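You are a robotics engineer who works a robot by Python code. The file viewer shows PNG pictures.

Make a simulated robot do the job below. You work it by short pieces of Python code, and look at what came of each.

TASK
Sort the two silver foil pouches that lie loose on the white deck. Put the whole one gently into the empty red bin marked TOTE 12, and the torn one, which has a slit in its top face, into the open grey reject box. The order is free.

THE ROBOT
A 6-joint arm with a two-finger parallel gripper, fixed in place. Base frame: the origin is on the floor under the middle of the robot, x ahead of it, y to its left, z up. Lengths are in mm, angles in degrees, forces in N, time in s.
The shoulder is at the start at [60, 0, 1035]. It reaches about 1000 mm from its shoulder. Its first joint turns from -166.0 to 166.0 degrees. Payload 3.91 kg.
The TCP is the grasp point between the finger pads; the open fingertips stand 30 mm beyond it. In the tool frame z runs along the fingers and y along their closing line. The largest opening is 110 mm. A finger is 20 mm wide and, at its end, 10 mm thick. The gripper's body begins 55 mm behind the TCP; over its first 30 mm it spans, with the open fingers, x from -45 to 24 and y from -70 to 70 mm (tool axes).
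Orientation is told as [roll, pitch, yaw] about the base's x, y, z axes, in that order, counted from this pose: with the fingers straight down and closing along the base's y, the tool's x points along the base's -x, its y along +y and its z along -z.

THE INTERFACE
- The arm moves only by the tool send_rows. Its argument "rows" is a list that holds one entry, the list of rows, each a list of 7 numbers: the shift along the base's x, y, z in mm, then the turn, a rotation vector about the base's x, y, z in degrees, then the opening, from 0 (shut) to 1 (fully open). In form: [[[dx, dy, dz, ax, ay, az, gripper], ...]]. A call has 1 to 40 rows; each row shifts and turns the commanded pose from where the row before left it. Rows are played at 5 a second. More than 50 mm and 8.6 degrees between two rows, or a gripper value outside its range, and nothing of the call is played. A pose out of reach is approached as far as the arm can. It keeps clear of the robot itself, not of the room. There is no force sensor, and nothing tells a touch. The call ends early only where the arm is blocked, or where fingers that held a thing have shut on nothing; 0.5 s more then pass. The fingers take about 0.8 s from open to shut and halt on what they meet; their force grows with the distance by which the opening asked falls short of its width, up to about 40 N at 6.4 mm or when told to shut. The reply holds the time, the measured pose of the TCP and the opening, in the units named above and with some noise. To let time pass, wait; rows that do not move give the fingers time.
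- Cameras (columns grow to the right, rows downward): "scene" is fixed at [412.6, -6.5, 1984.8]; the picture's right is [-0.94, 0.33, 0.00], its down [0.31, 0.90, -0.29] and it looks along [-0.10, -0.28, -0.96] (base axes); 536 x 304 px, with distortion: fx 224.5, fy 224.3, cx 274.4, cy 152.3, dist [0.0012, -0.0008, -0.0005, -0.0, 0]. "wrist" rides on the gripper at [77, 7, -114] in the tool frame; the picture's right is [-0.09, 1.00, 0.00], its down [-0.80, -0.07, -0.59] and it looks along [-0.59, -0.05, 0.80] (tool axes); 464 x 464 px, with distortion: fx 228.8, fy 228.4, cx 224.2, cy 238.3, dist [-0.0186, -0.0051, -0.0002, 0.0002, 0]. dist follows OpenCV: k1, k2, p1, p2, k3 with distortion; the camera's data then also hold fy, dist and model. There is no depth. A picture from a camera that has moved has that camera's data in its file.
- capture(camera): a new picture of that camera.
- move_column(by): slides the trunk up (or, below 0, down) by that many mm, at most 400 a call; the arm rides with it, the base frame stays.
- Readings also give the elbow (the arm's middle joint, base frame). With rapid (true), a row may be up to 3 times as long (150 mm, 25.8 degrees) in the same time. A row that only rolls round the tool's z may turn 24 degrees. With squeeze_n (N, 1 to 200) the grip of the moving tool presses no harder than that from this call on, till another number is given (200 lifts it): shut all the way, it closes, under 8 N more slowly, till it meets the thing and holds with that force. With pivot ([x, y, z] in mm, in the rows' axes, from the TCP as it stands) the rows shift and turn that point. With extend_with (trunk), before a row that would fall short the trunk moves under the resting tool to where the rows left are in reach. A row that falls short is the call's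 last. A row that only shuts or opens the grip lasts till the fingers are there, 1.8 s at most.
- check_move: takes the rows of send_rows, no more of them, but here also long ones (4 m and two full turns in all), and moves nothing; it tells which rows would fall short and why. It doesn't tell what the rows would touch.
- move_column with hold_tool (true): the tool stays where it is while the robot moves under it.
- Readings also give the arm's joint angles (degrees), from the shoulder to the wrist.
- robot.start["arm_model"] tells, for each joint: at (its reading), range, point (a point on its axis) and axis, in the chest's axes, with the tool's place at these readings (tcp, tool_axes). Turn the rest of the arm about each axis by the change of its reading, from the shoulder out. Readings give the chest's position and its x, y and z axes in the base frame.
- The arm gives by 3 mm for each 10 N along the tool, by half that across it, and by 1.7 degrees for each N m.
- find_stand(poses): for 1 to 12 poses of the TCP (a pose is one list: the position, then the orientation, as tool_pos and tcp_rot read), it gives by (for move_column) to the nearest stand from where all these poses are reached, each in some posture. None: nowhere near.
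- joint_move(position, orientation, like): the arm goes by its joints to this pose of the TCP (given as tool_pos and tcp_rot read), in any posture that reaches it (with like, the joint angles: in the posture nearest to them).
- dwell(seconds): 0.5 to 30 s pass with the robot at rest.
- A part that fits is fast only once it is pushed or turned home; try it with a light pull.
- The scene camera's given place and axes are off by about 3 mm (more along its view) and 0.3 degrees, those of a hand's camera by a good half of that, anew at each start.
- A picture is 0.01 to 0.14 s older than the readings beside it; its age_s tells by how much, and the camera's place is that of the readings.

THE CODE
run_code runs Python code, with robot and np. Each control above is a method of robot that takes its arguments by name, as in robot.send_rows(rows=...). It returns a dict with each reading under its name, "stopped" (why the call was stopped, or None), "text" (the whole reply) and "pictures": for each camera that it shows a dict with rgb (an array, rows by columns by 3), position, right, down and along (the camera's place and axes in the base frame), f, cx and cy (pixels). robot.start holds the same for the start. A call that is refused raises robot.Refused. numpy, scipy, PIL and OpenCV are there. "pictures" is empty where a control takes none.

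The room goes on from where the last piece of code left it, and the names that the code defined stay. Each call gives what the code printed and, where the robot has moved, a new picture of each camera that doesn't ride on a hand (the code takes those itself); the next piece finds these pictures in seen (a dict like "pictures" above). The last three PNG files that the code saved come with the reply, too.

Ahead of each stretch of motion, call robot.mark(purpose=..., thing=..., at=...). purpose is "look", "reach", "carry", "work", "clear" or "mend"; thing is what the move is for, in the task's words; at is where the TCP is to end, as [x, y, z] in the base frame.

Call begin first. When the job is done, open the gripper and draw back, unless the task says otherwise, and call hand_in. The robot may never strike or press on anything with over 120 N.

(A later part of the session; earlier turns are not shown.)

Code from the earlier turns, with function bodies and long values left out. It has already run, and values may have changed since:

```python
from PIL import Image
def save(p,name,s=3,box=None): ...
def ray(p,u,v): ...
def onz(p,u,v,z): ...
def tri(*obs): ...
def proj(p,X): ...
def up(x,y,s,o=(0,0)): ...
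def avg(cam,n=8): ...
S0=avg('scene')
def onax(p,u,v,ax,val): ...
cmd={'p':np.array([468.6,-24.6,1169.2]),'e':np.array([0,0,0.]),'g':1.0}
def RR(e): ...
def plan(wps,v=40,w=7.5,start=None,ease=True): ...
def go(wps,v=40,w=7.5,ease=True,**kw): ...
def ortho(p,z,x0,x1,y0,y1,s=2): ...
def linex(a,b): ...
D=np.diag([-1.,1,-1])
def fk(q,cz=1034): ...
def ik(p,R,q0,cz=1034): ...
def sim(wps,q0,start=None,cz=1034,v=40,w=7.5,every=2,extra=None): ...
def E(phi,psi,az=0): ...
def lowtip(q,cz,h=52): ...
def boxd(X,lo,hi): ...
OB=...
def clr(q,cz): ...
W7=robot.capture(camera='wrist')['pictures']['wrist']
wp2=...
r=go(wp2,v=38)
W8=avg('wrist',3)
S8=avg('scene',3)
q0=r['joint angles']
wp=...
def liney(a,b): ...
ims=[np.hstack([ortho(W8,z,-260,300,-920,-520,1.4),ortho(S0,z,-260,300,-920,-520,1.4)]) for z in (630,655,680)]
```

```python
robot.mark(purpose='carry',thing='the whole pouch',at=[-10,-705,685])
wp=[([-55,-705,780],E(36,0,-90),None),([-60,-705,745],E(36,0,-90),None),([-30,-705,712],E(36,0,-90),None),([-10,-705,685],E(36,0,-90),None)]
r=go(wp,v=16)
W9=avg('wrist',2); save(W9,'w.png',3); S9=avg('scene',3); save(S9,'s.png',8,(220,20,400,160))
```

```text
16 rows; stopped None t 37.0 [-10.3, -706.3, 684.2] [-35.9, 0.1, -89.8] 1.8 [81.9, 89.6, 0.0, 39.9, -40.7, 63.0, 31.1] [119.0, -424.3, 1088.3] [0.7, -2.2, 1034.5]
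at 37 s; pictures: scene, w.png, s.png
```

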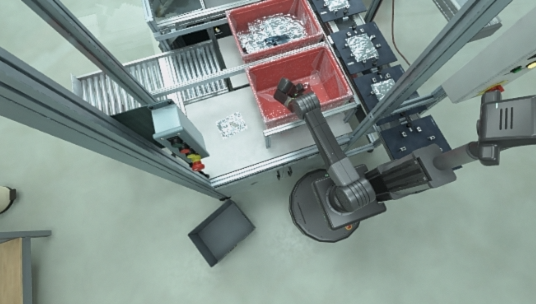

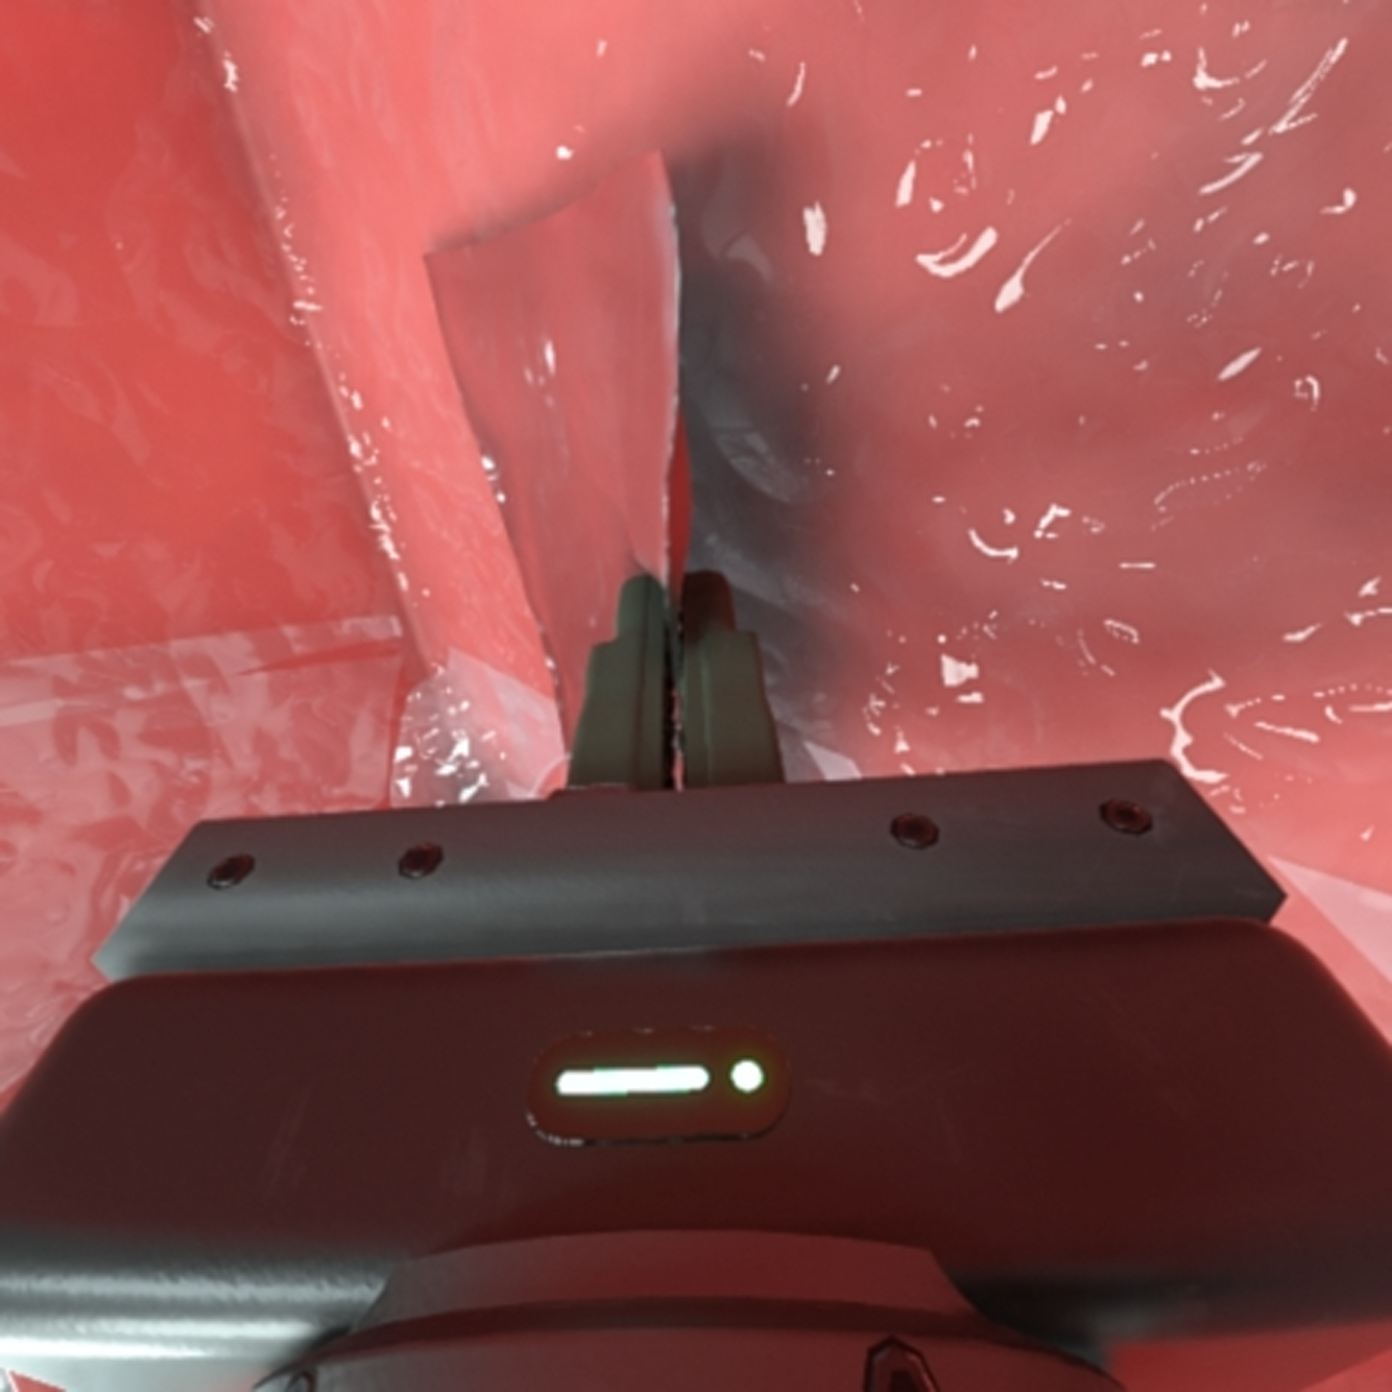

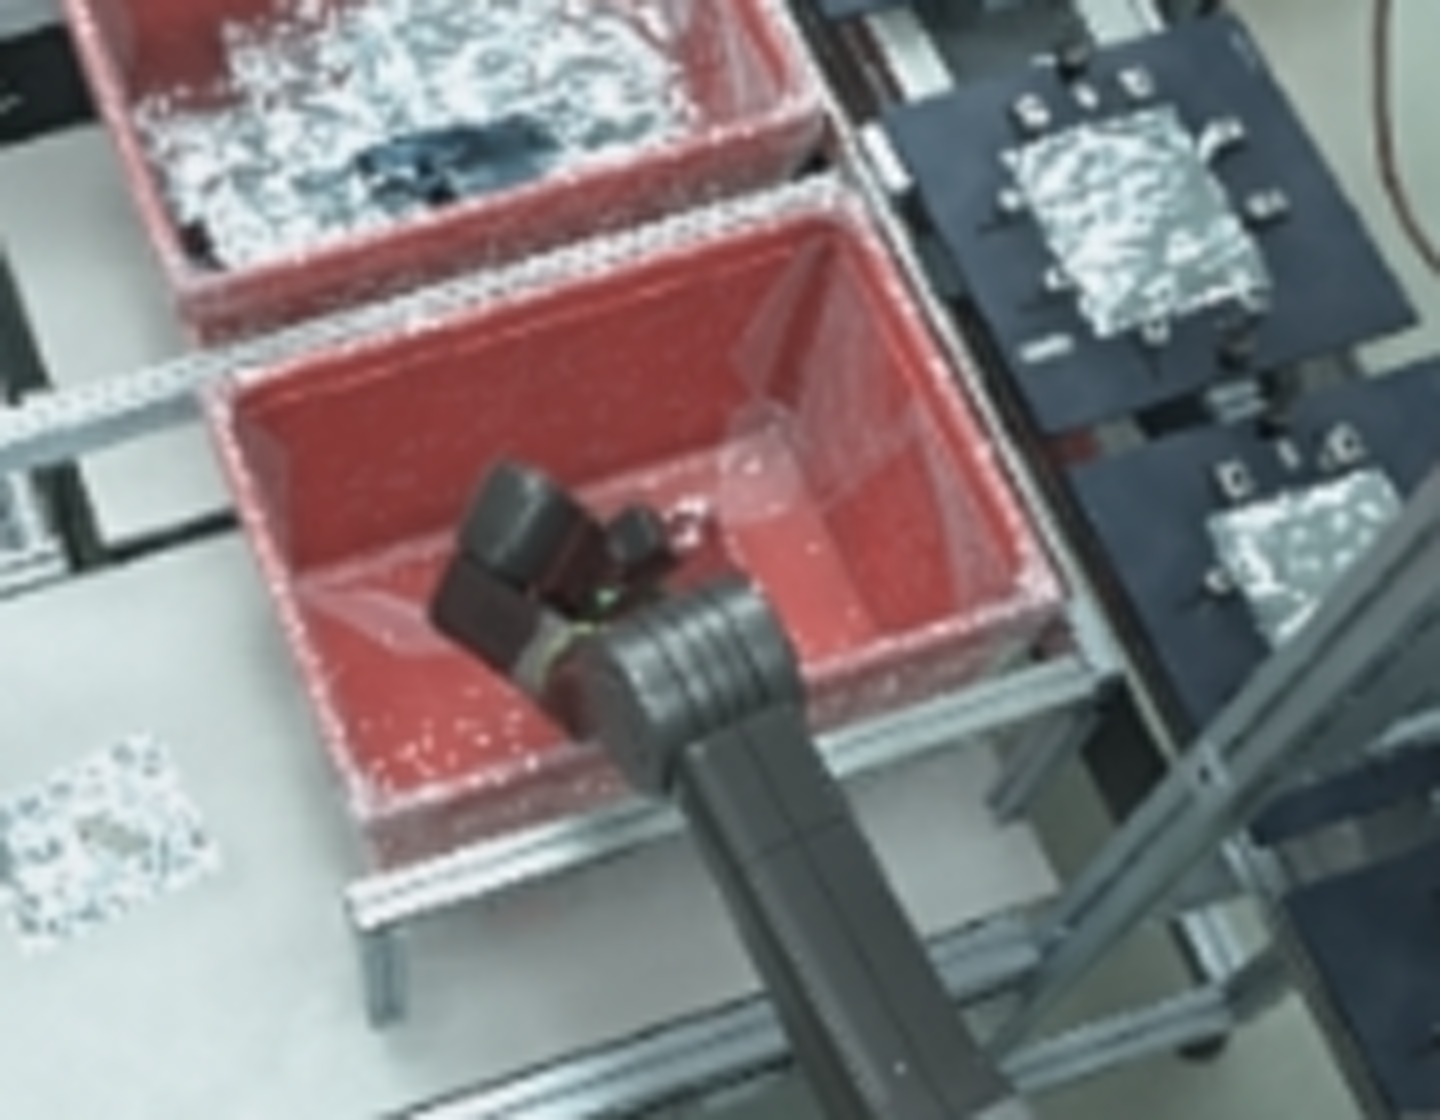

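```python
robot.mark(purpose='clear',thing='the whole pouch',at=[60,-700,860])
rows=[[0,0,0,0,0,0,.12],[1,0,0,0,0,0,.24],[3,0,0,0,0,0,.36],[5,0,0,0,0,0,.4],[8,0,1,0,0,0,.4],[10,0,5,0,0,0,.4]]
c={'p':cmd['p']+np.sum(rows,0)[:3],'e':cmd['e'],'g':.4}
r2,Ee=plan([([35,-703,740],E(33,0,-90),.5),([60,-700,860],E(22,0,-90),.82)],start=c,v=36)
rows+=r2
t=robot.check_move(rows=[rows])['text']; assert 'every row' in t,t
r=robot.send_rows(rows=[rows]); print(r['text'])
cmd['p'],cmd['e'],cmd['g']=Ee[:3],Ee[3:6],Ee[6]
W10=avg('wrist',2); save(W10,'w.png',2); S10=avg('scene',6); save(S10,'s.png',8,(200,20,380,180))
Image.fromarray(np.hstack([ortho(S10,632,340,640,-800,-540,3),ortho(W7,632,340,640,-800,-540,3)])).save('o.png')
for n,w,s in [('q2',(960,173),(670,462)),('q1',(952,538),(325,625)),('q3',(836,241),(540,225)),('q4',(852,512),(215,372))]:
    print(n,tri((W7,*up(*w,3)),(S0,*up(*s,14,(200,95)))))
```

```text
t: 40.5
tool_pos: [59.3, -701.2, 860.5]
tcp_rot: [-22.1, 0.0, -89.9]
opening: 89.6
joint angles: [78.8, 69.8, 0.0, 46.1, -23.2, 70.1, 20.4]
elbow: [134.5, -380.1, 1231.7]
joints allow a turn about the tool's z of: [150.0, -190.0]
trunk travel left (down, up): [-450.0, 90.0]
chest position: [0.7, -2.0, 1034.5]
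chest axes: [[1.0, 0.0, 0.0002], [0.0, 1.0, 0.0026], [-0.0002, -0.0026, 1.0]]
q2 (array([ 387.5, -615.3,  630.5]), [0.2, 0.2])
q1 (array([ 560.8, -590.4,  629.7]), [0.4, 0.4])
q3 (array([ 409.1, -752.7,  630.7]), [1.0, 1.0])
q4 (array([ 580.4, -730.9,  624.8]), [3.7, 3.7])
at 40 s; pictures: scene, w.png, s.png, o.png
```

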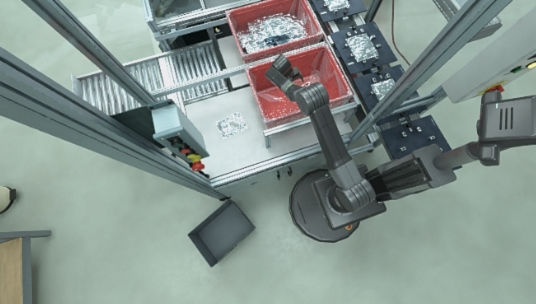

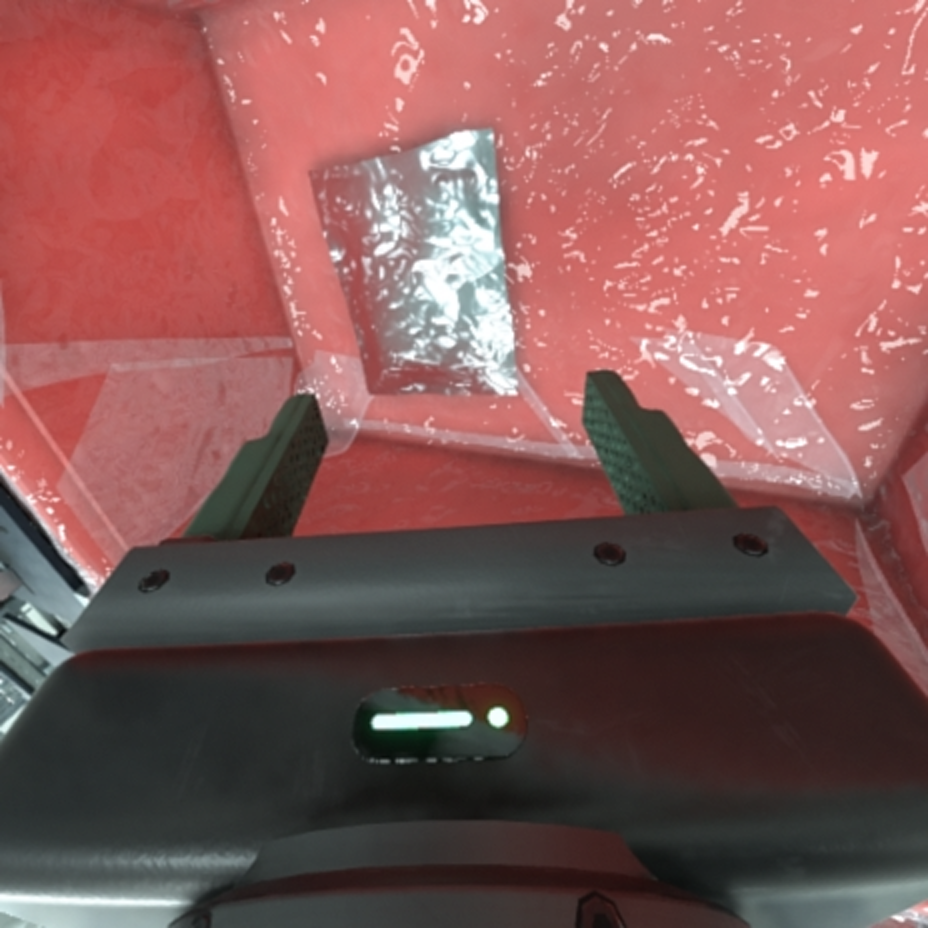

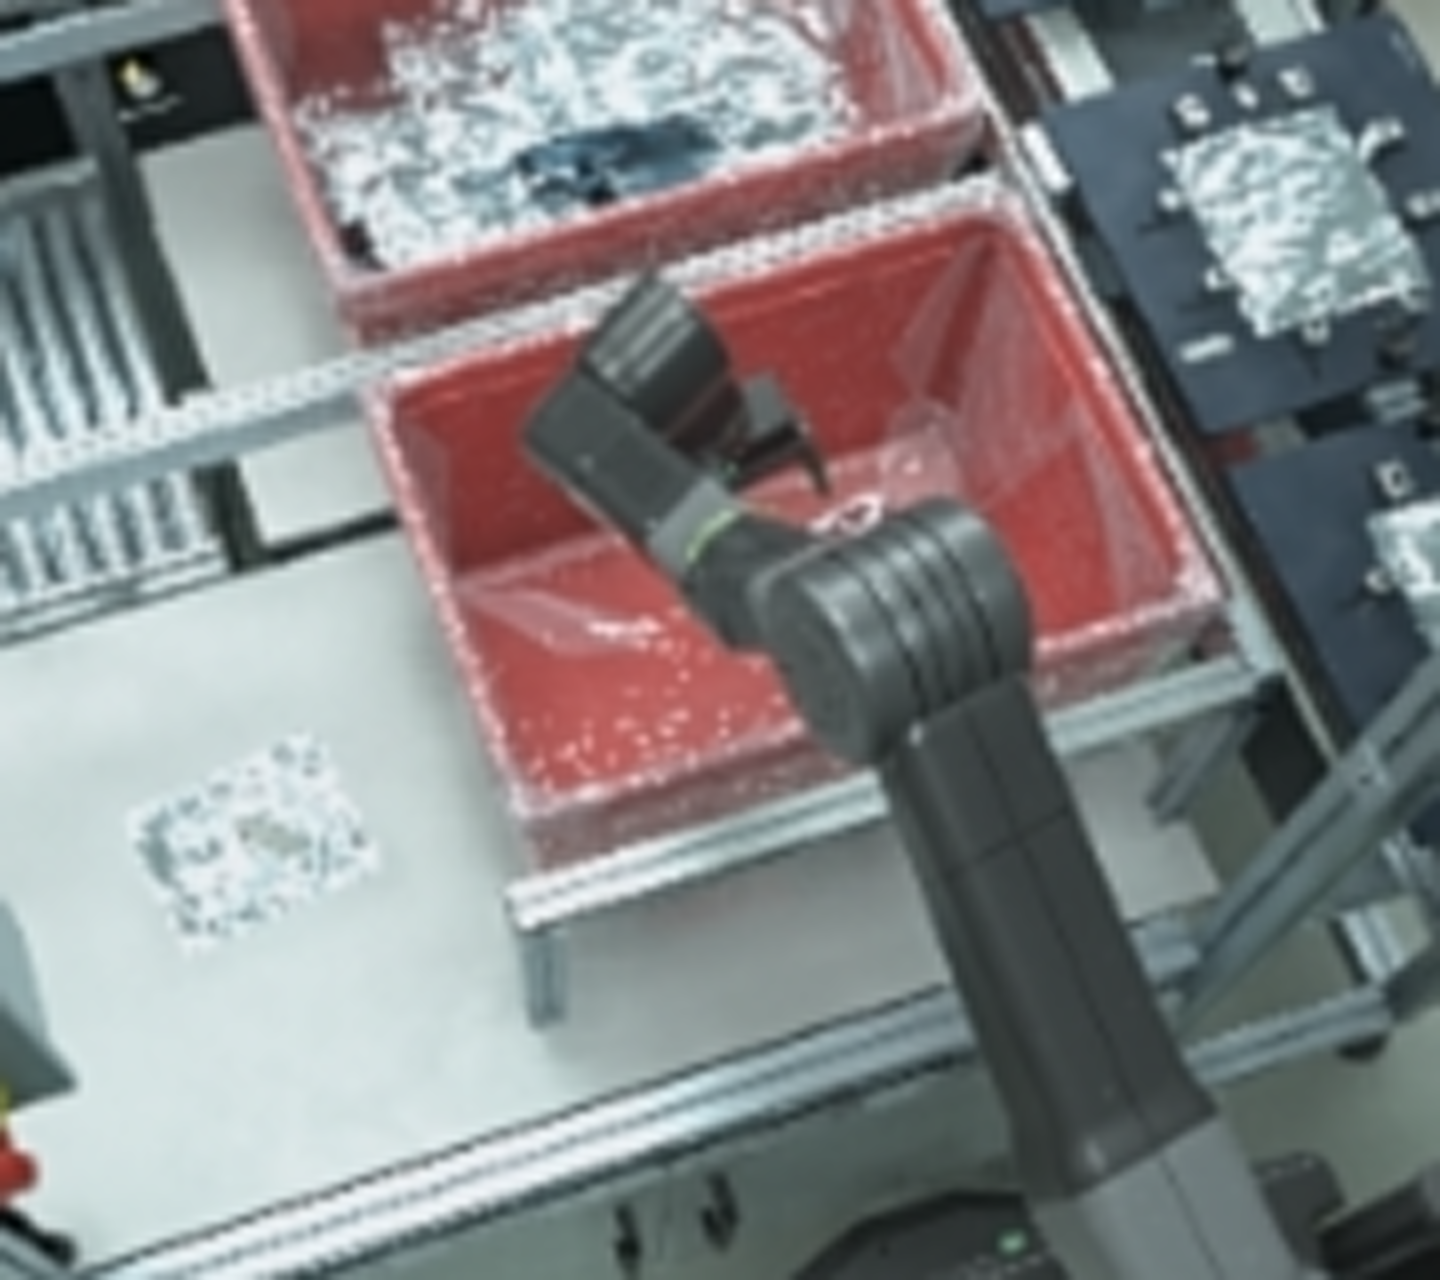

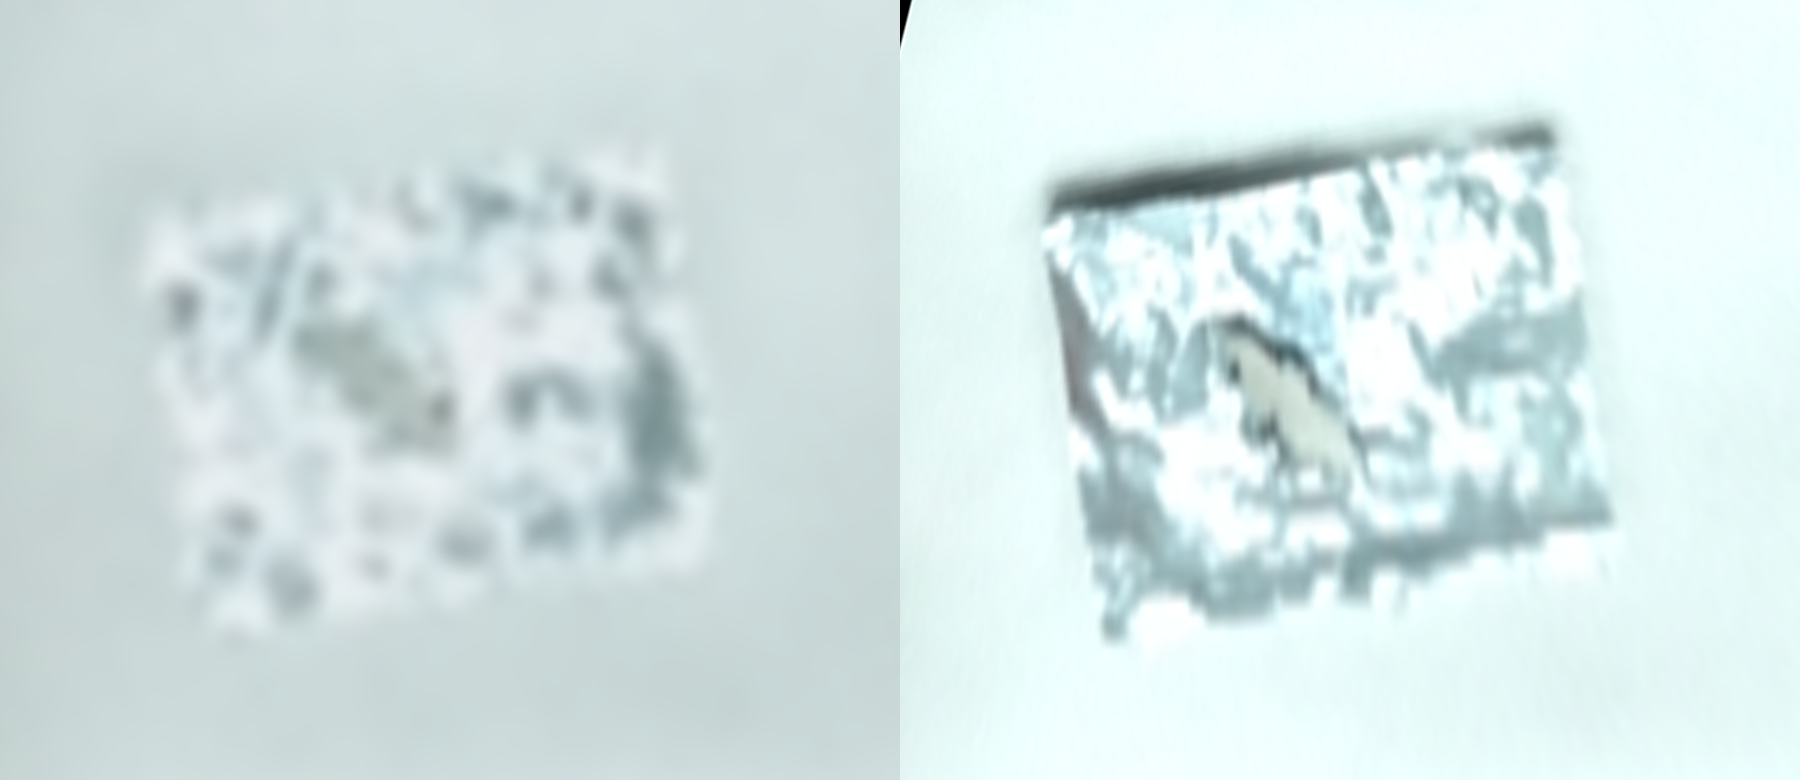

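```python
def tip(C,phi,az,g=None):
    e=E(phi,-90,az); return (np.array(C)-RR(e).as_matrix()@D@np.array([10,0,30.]),e,g)
def clr2(q,cz):
    p,R,P,A=fk(q,cz)
    H=np.array([p+R@np.array(c) for c in [(a,b,30) for a in(-10,10) for b in(-55,55)]+[(a,b,-55) for a in(-45,24) for b in(-70,70)]+[(95,7,-100)]])
    return clr(q,cz)[0],min((round(boxd(H,*v).min()),k) for k,v in OB.items())
q0=r['joint angles']
wpa=[([150,-695,955],E(10,-30,-60),None),([310,-690,955],E(12,-90,2),None),tip([450,-735,810],27,7),tip([495,-755,675],33,8)]
q,c=sim(wpa,q0,extra=clr2)
wpb=[tip([496.5,-755,627.5],33,8)]
q,c=sim(wpb,q,start=c,extra=clr2,v=18)
wpc=[tip([492,-720,627.5],29,7),tip([484,-620,628],12,2),tip([482,-520,628.5],0,0),tip([482,-416,629],0,0)]
q,c=sim(wpc,q,start=c,extra=clr2,v=15)
print(robot.check_move(rows=[plan(wpa+wpb+wpc)[0]])['text'])
```

```text
0 [  68. -699.  874.] [ 79.  68.  46. -21.  71.  19.] dq 2 err 0.0 wrist [ 139. -698. 1066.] ((191, 'rimR'), (118, 'rimF'))
2 [ 110. -697.  935.] [ 77.  62.  46. -14.  73.  18.] dq 4 err 0.0 wrist [ 157. -687. 1134.] ((209, 'rimR'), (113, 'rimR'))
4 [ 172. -694.  955.] [73. 60. 46. -9. 71. 19.] dq 2 err 0.0 wrist [ 196. -673. 1157.] ((199, 'rimR'), (64, 'rimR'))
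6 [ 252. -691.  955.] [68. 60. 45. -5. 67. 23.] dq 3 err 0.0 wrist [ 257. -658. 1157.] ((181, 'rimR'), (51, 'rimR'))
8 [ 326. -691.  953.] [62. 62. 43. -6. 64. 27.] dq 3 err 0.0 wrist [ 324. -644. 1153.] ((180, 'rimR'), (49, 'rimR'))
10 [ 392. -708.  913.] [ 58.  68.  39. -11.  56.  32.] dq 4 err 0.0 wrist [ 387. -638. 1106.] ((164, 'rimR'), (43, 'rimR'))
12 [ 444. -728.  851.] [ 55.  76.  33. -16.  48.  37.] dq 4 err 0.0 wrist [ 433. -638. 1034.] ((159, 'rimR'), (76, 'rimR'))
14 [ 475. -739.  786.] [ 53.  85.  26. -21.  43.  41.] dq 5 err 0.0 wrist [ 461. -637.  963.] ((170, 'rimF'), (104, 'rimR'))
16 [ 492. -746.  720.] [ 52.  95.  17. -24.  41.  44.] dq 4 err 0.0 wrist [ 477. -637.  893.] ((125, 'rail'), (66, 'deck'))
17 [ 494. -747.  706.] [ 52.  97.  15. -24.  41.  44.] dq 2 err 0.0 wrist [ 478. -637.  878.] ((112, 'rail'), (52, 'deck'))
0 [ 494. -747.  700.] [ 52.  98.  14. -24.  41.  44.] dq 1 err 0.0 wrist [ 478. -637.  872.] ((107, 'rail'), (47, 'deck'))
2 [ 495. -747.  674.] [ 52. 102.   9. -24.  42.  44.] dq 3 err 0.0 wrist [ 479. -637.  846.] ((86, 'rail'), (21, 'deck'))
4 [ 495. -747.  658.] [ 52. 104.   5. -23.  43.  43.] dq 1 err 0.0 wrist [ 480. -637.  830.] ((74, 'rail'), (4, 'deck'))
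0 [ 495. -742.  658.] [ 52. 103.   9. -24.  42.  44.] dq 3 err 0.0 wrist [ 480. -633.  831.] ((79, 'rail'), (5, 'deck'))
2 [ 492. -718.  659.] [ 51.  98.  19. -24.  40.  47.] dq 5 err 0.0 wrist [ 479. -617.  837.] ((97, 'rail'), (5, 'deck'))
4 [ 489. -689.  659.] [ 50.  95.  25. -21.  41.  47.] dq 3 err 0.0 wrist [ 480. -604.  845.] ((112, 'rail'), (4, 'deck'))
6 [ 486. -660.  659.] [ 50.  93.  28. -16.  45.  46.] dq 3 err 0.0 wrist [ 482. -594.  853.] ((124, 'rail'), (5, 'deck'))
8 [ 484. -630.  659.] [ 49.  91.  31. -11.  49.  45.] dq 2 err 0.0 wrist [ 483. -584.  859.] ((132, 'rail'), (5, 'deck'))
10 [ 483. -601.  659.] [48. 89. 35. -7. 51. 44.] dq 2 err 0.0 wrist [ 483. -572.  862.] ((135, 'deck'), (5, 'deck'))
12 [ 483. -572.  659.] [48. 87. 37. -3. 53. 44.] dq 2 err 0.0 wrist [ 482. -560.  863.] ((136, 'deck'), (5, 'deck'))
14 [ 482. -543.  659.] [47. 85. 42. -0. 53. 44.] dq 2 err 0.0 wrist [ 482. -542.  864.] ((136, 'deck'), (5, 'deck'))
16 [ 482. -514.  659.] [45. 83. 48. -0. 49. 45.] dq 3 err 0.0 wrist [ 482. -514.  864.] ((136, 'deck'), (6, 'deck'))
18 [ 482. -485.  659.] [43. 81. 54. -0. 46. 47.] dq 3 err 0.0 wrist [ 482. -485.  864.] ((136, 'deck'), (6, 'deck'))
20 [ 482. -456.  659.] [41. 79. 59. -0. 42. 49.] dq 3 err 0.0 wrist [ 482. -456.  864.] ((136, 'deck'), (6, 'deck'))
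22 [ 482. -431.  659.] [39. 78. 63. -0. 39. 51.] dq 2 err 0.0 wrist [ 482. -431.  864.] ((136, 'deck'), (6, 'deck'))
23 [ 482. -426.  659.] [39. 78. 64. -0. 39. 51.] dq 1 err 0.0 wrist [ 482. -426.  864.] ((136, 'deck'), (6, 'deck'))
every row is in reach
at 40 s; pictures: scene
```

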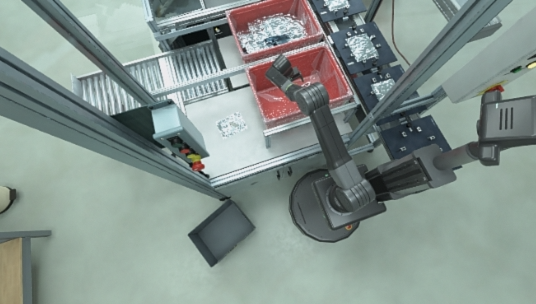

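```python
wpa=[([150,-695,960],E(10,-30,-60),None),([315,-690,958],E(13,-90,2),None),tip([455,-735,810],30,7),tip([495,-757,675],38,8)]
for phi in (36,38,40):
    p,e,_=tip([496.5,-757,627.5],phi,8); q,er=ik(p,RR(e),[52,100,0,15,-24,41,44]); print(phi,q.round(),clr2(q,1034),fk(q)[2][3:5].round())
robot.mark(purpose='reach',thing='the torn pouch',at=[495,-746,657])
r=go(wpa)
W11=robot.capture(camera='wrist')['pictures']['wrist']; save(W11,'w.png',2)
W11b=robot.capture(camera='wrist')['pictures']['wrist']
Image.fromarray(np.hstack([ortho(W11,631,340,640,-800,-540,3),ortho(W11b,631,340,640,-800,-540,3)])).save('o.png')
```

```text
36 [ 52. 103.   0.  11. -29.  37.  49.] ((76, 'rail'), (4, 'deck')) [[ 326. -340.  987.]
 [ 378. -407.  894.]]
38 [ 52. 102.   0.  15. -34.  34.  54.] ((77, 'rail'), (4, 'deck')) [[ 326. -340.  994.]
 [ 376. -403.  897.]]
40 [ 52. 101.   0.  18. -39.  30.  59.] ((78, 'rail'), (4, 'deck')) [[ 326. -341. 1000.]
 [ 373. -400.  899.]]
18 rows; stopped None t 45.0 [491.9, -746.4, 703.4] [-0.1, -38.0, -82.0] 89.6 [52.2, 94.8, 0.0, 23.4, -35.1, 32.6, 54.9] [325.8, -340.1, 1048.5] [1.5, -2.9, 1033.9]
at 45 s; pictures: scene, w.png, o.png
```

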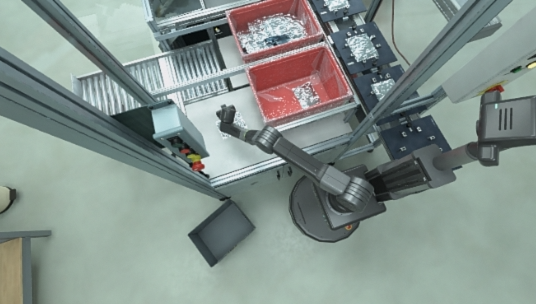

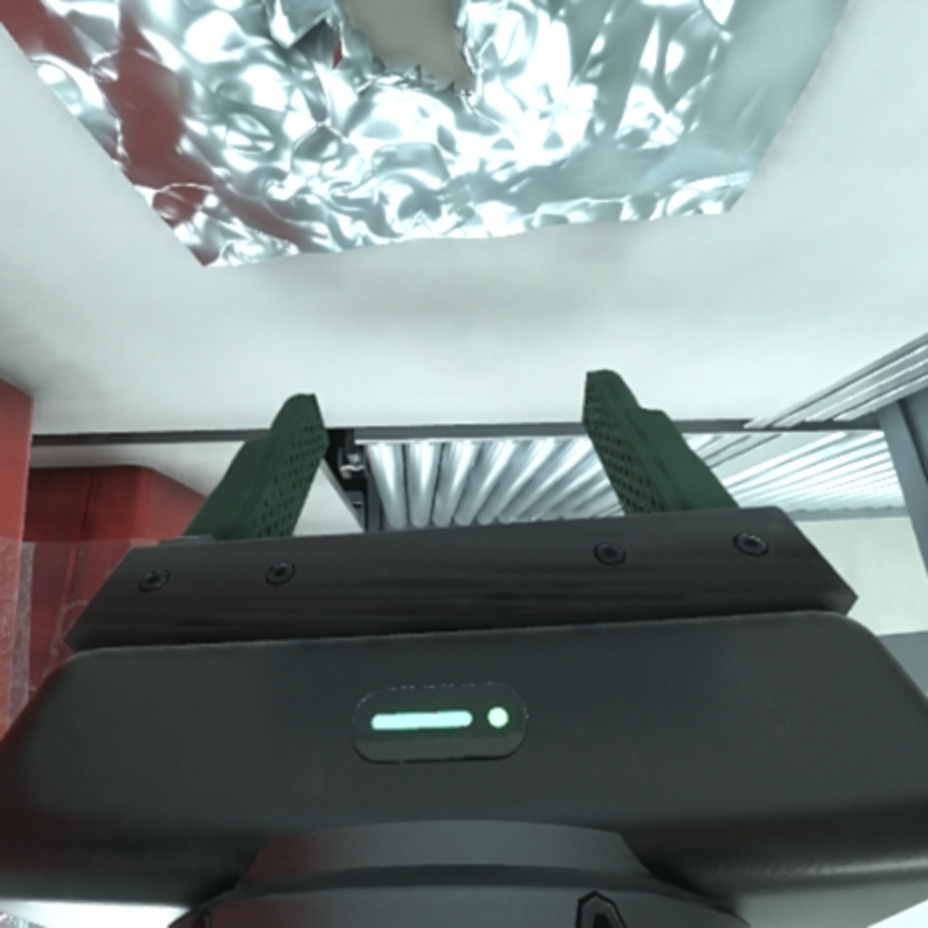

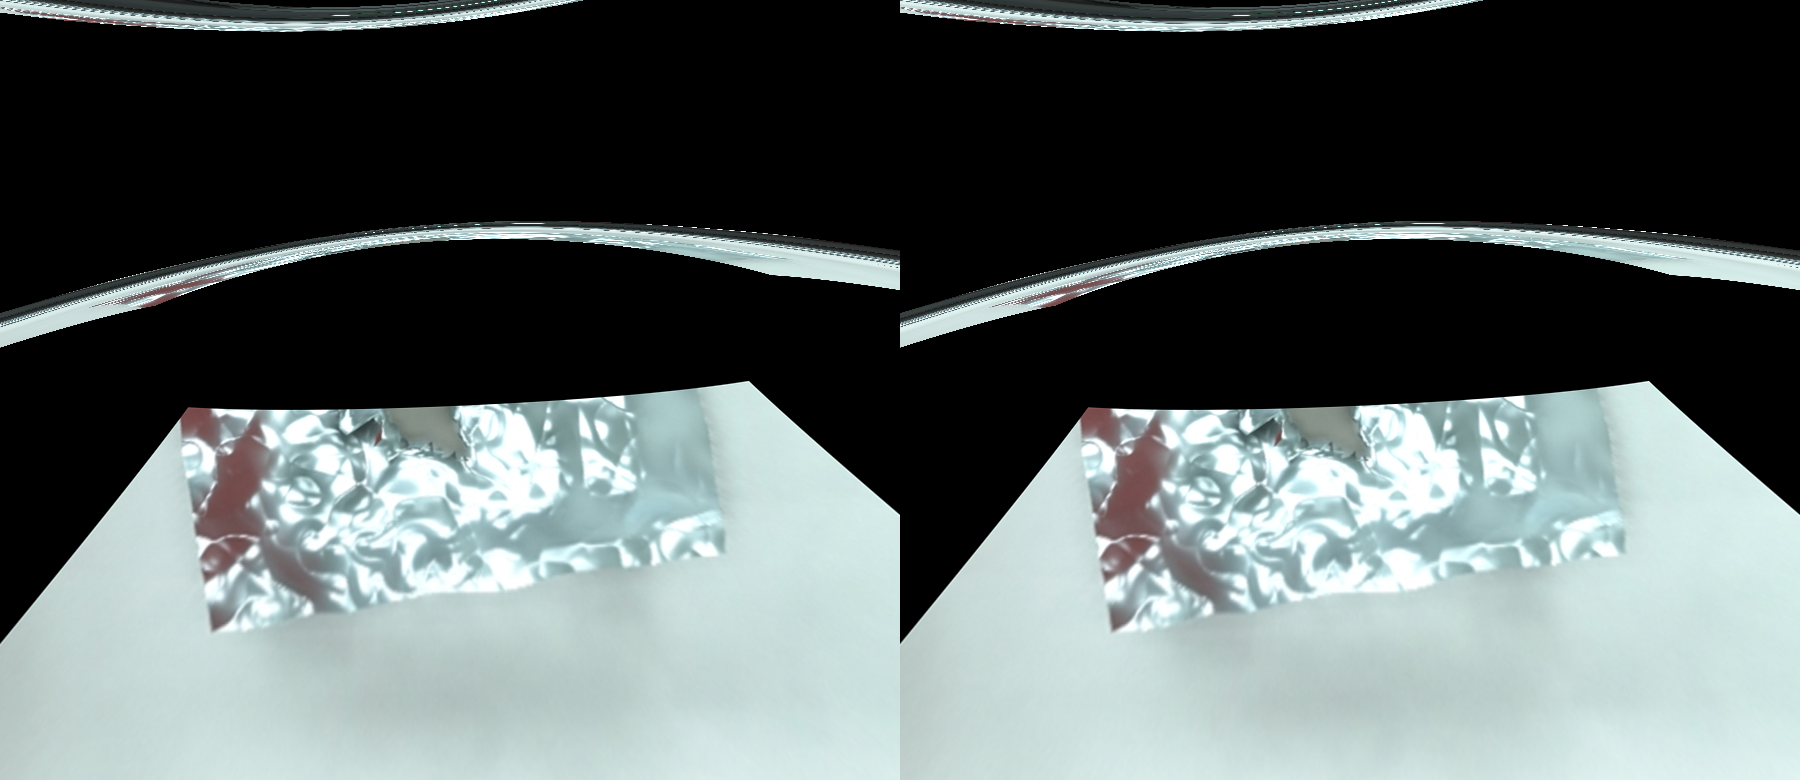

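```python
robot.mark(purpose='reach',thing='the torn pouch',at=[496,-744,658])
r=go([tip([498,-755,628],38,8.5)],v=18)
W12=robot.capture(camera='wrist')['pictures']['wrist']; save(W12,'w0.png',2)
assert r['stopped'] is None and np.linalg.norm(np.array(r['tool_pos'])-cmd['p'])<4
robot.mark(purpose='work',thing='the torn pouch',at=[484,-425,659])
r=go([tip([493,-720,627.7],31,7.5),tip([486,-620,627.5],13,2),tip([484,-520,627.5],0,0)],v=15)
W13=robot.capture(camera='wrist')['pictures']['wrist']; save(W13,'w.png',2)
Image.fromarray(ortho(W13,631,340,640,-600,-340,3)).save('o.png')
```

```text
5 rows; stopped None t 46.4 [495.1, -744.9, 658.6] [-0.2, -37.9, -81.5] 89.6 [51.9, 101.0, 0.0, 17.0, -34.6, 32.8, 54.2] [326.2, -340.1, 1000.0] [1.6, -2.9, 1033.9]
17 rows; stopped None t 50.3 [483.2, -530.2, 658.3] [0.0, 0.0, -90.0] 89.6 [45.9, 84.3, 0.0, 44.2, 0.0, 51.5, 44.1] [353.0, -303.4, 1129.3] [1.6, -2.6, 1033.9]
at 50 s; pictures: scene, w0.png, w.png, o.png
```

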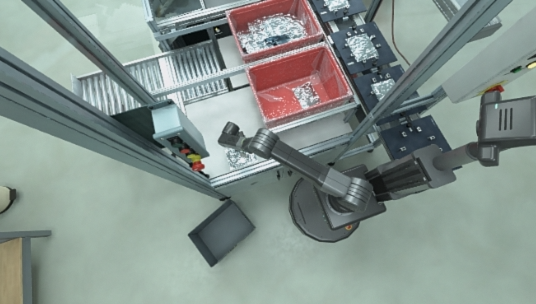

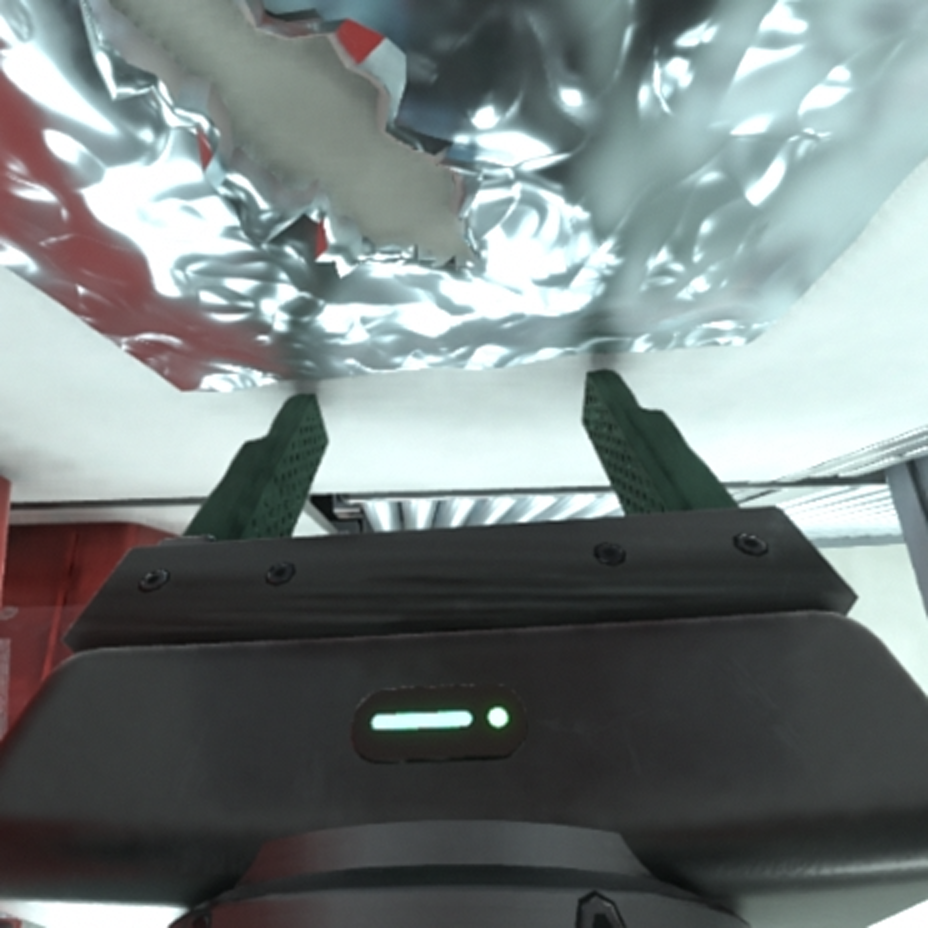

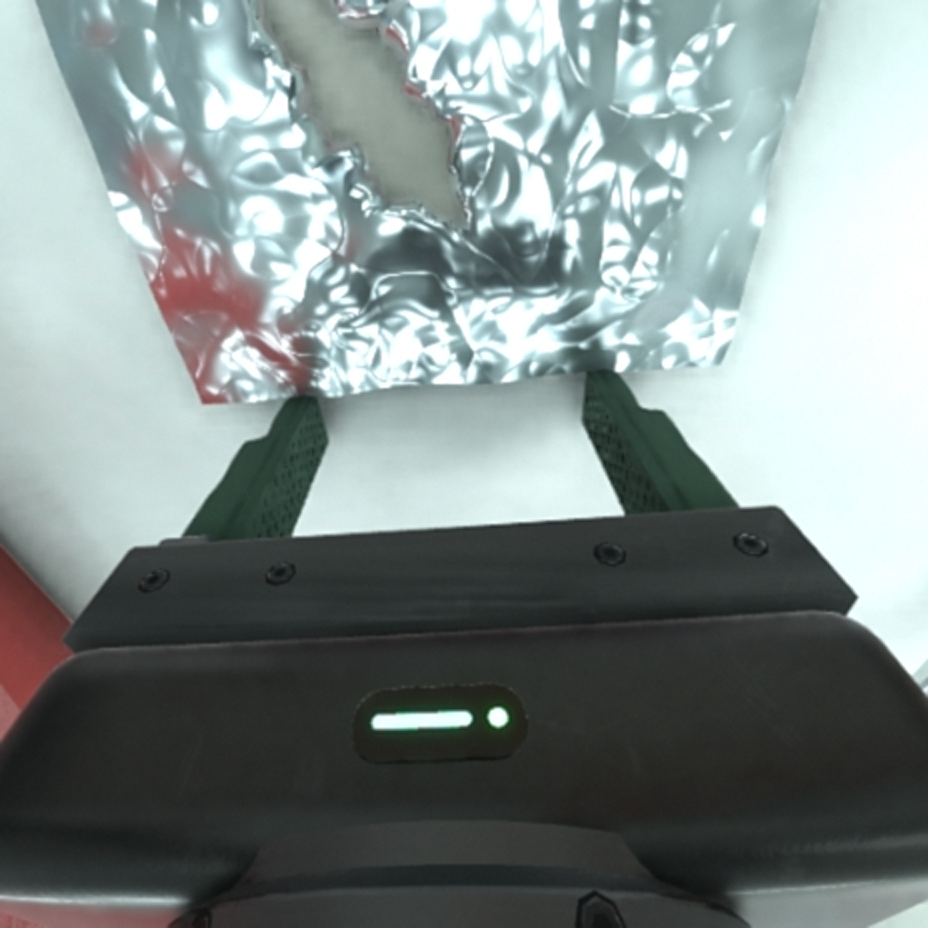

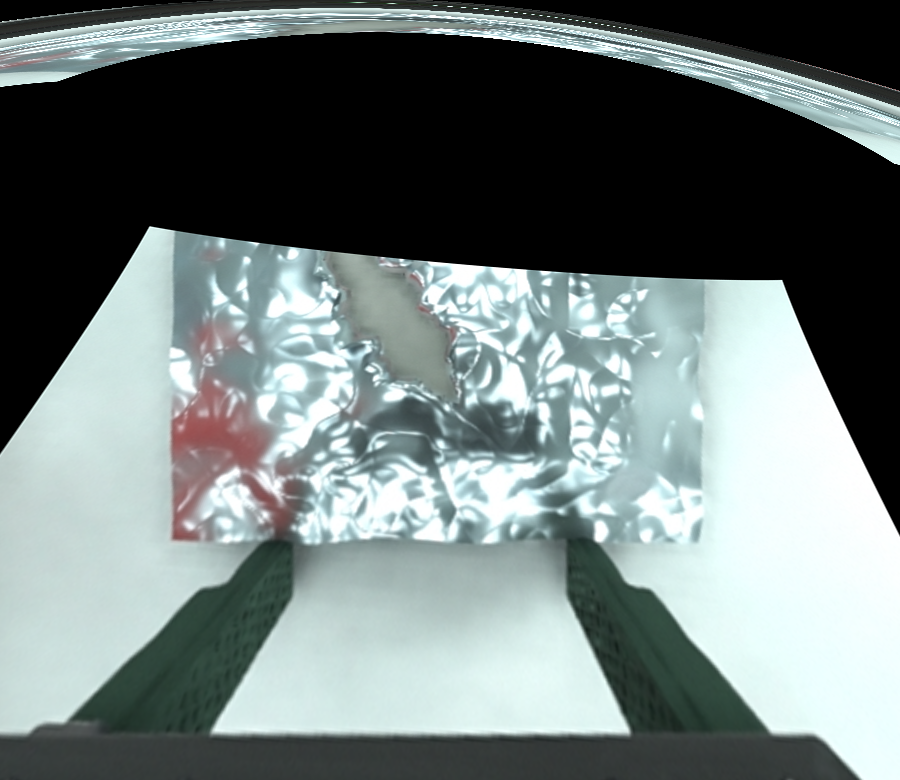

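```python
robot.mark(purpose='work',thing='the torn pouch',at=[485,-426,658])
r=go([([485,-426,658],None,None)],v=13)
W14=robot.capture(camera='wrist')['pictures']['wrist']; save(W14,'w.png',2); S14=avg('scene',4)
Image.fromarray(np.hstack([ortho(W14,636,360,640,-500,-220,3),ortho(S14,636,360,640,-500,-220,3)])).save('o.png')
```

```text
11 rows; stopped None t 52.8 [483.9, -425.7, 658.7] [-0.1, 0.0, -90.0] 89.6 [38.9, 77.5, 0.0, 63.7, 0.0, 38.8, 51.1] [378.1, -257.5, 1177.6] [1.7, -1.5, 1034.1]
at 53 s; pictures: scene, w.png, o.png
```

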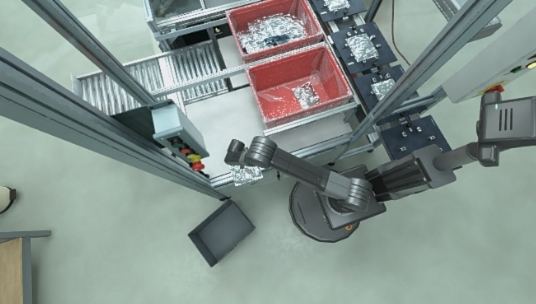

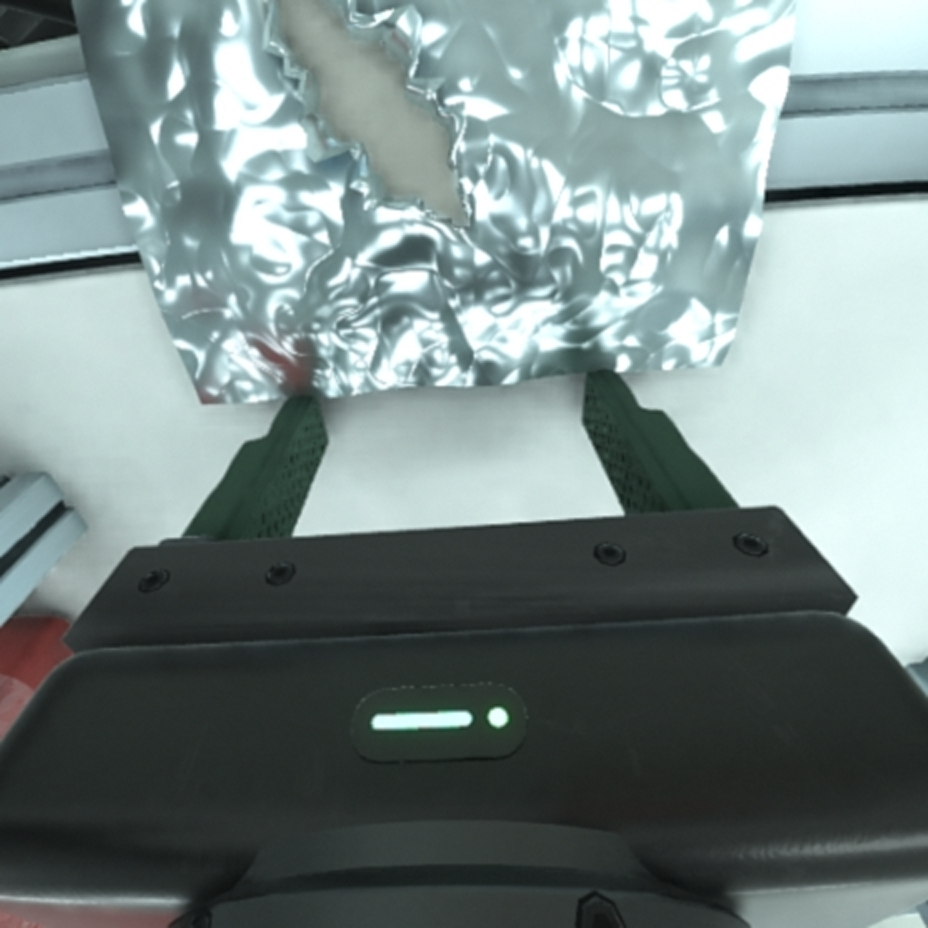

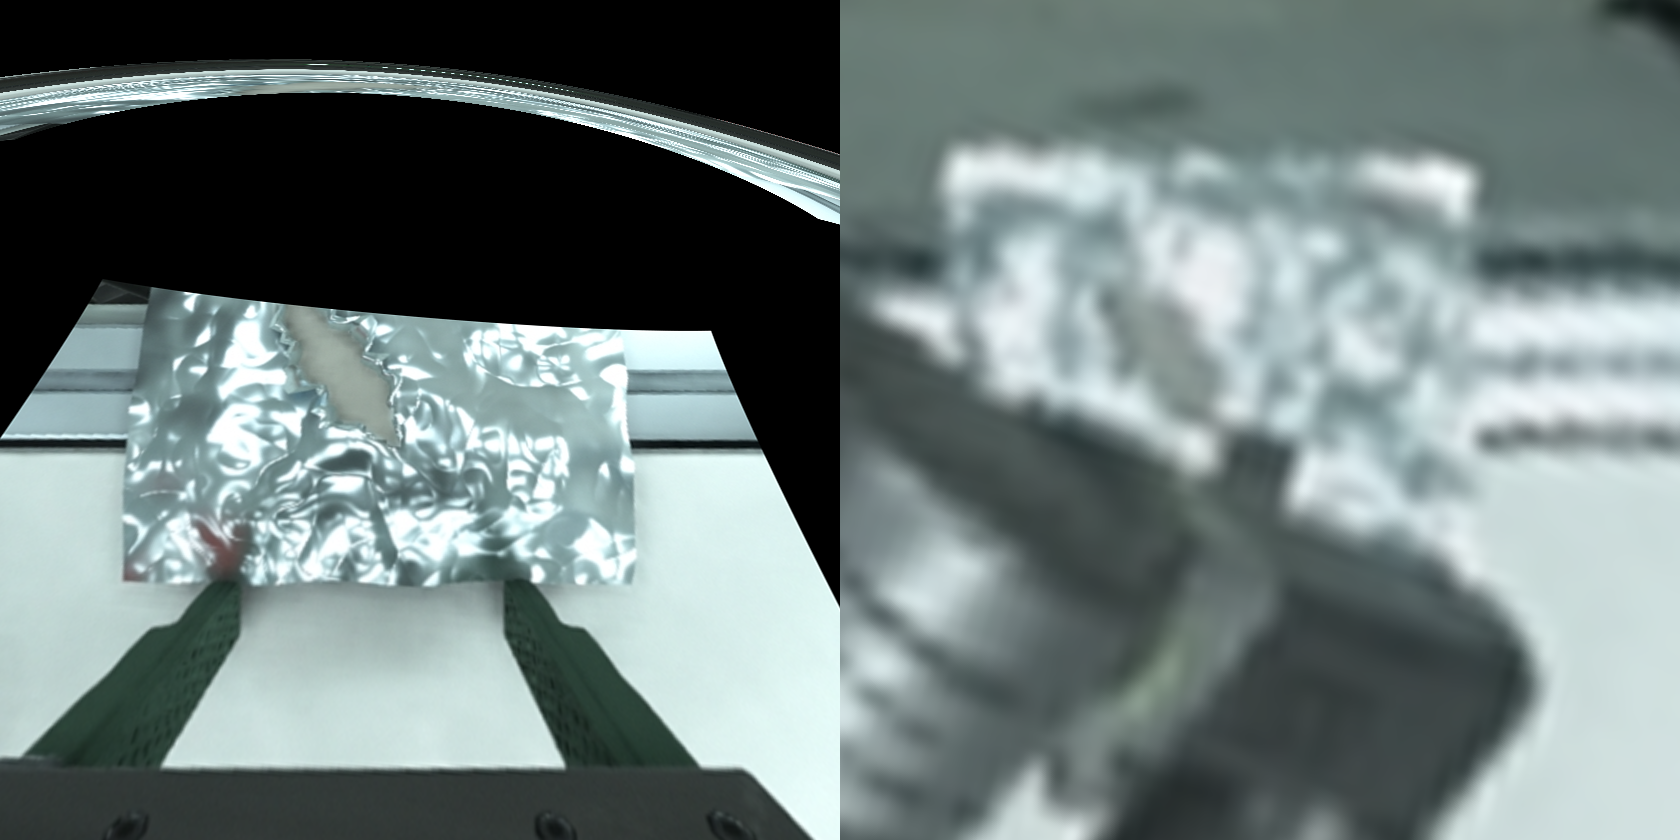

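```python
wp=[([485,-431,690],E(0,-90),None),([485,-385,728],E(22,-40,-28),.75),([486,-320,730],E(46,-27,-18),.68),([486,-255,700],E(70,-12,-8),.6),([487,-225,618],E(90,0),.6)]
robot.mark(purpose='reach',thing='the torn pouch',at=[487,-289,632])
r=go(wp)
W15=avg('wrist',2); save(W15,'w.png',3); S15=avg('scene',4)
Image.fromarray(ortho(S15,625,360,640,-500,-220,3)).save('o.png')
```

```text
22 rows; stopped None t 58.2 [487.0, -226.0, 617.6] [-89.9, 0.1, 0.0] 66.7 [3.3, 104.0, 0.0, 78.9, -93.3, 90.2, 92.8] [486.9, -27.5, 979.1] [2.6, 0.1, 1035.2]
at 58 s; pictures: scene, w.png, o.png
```

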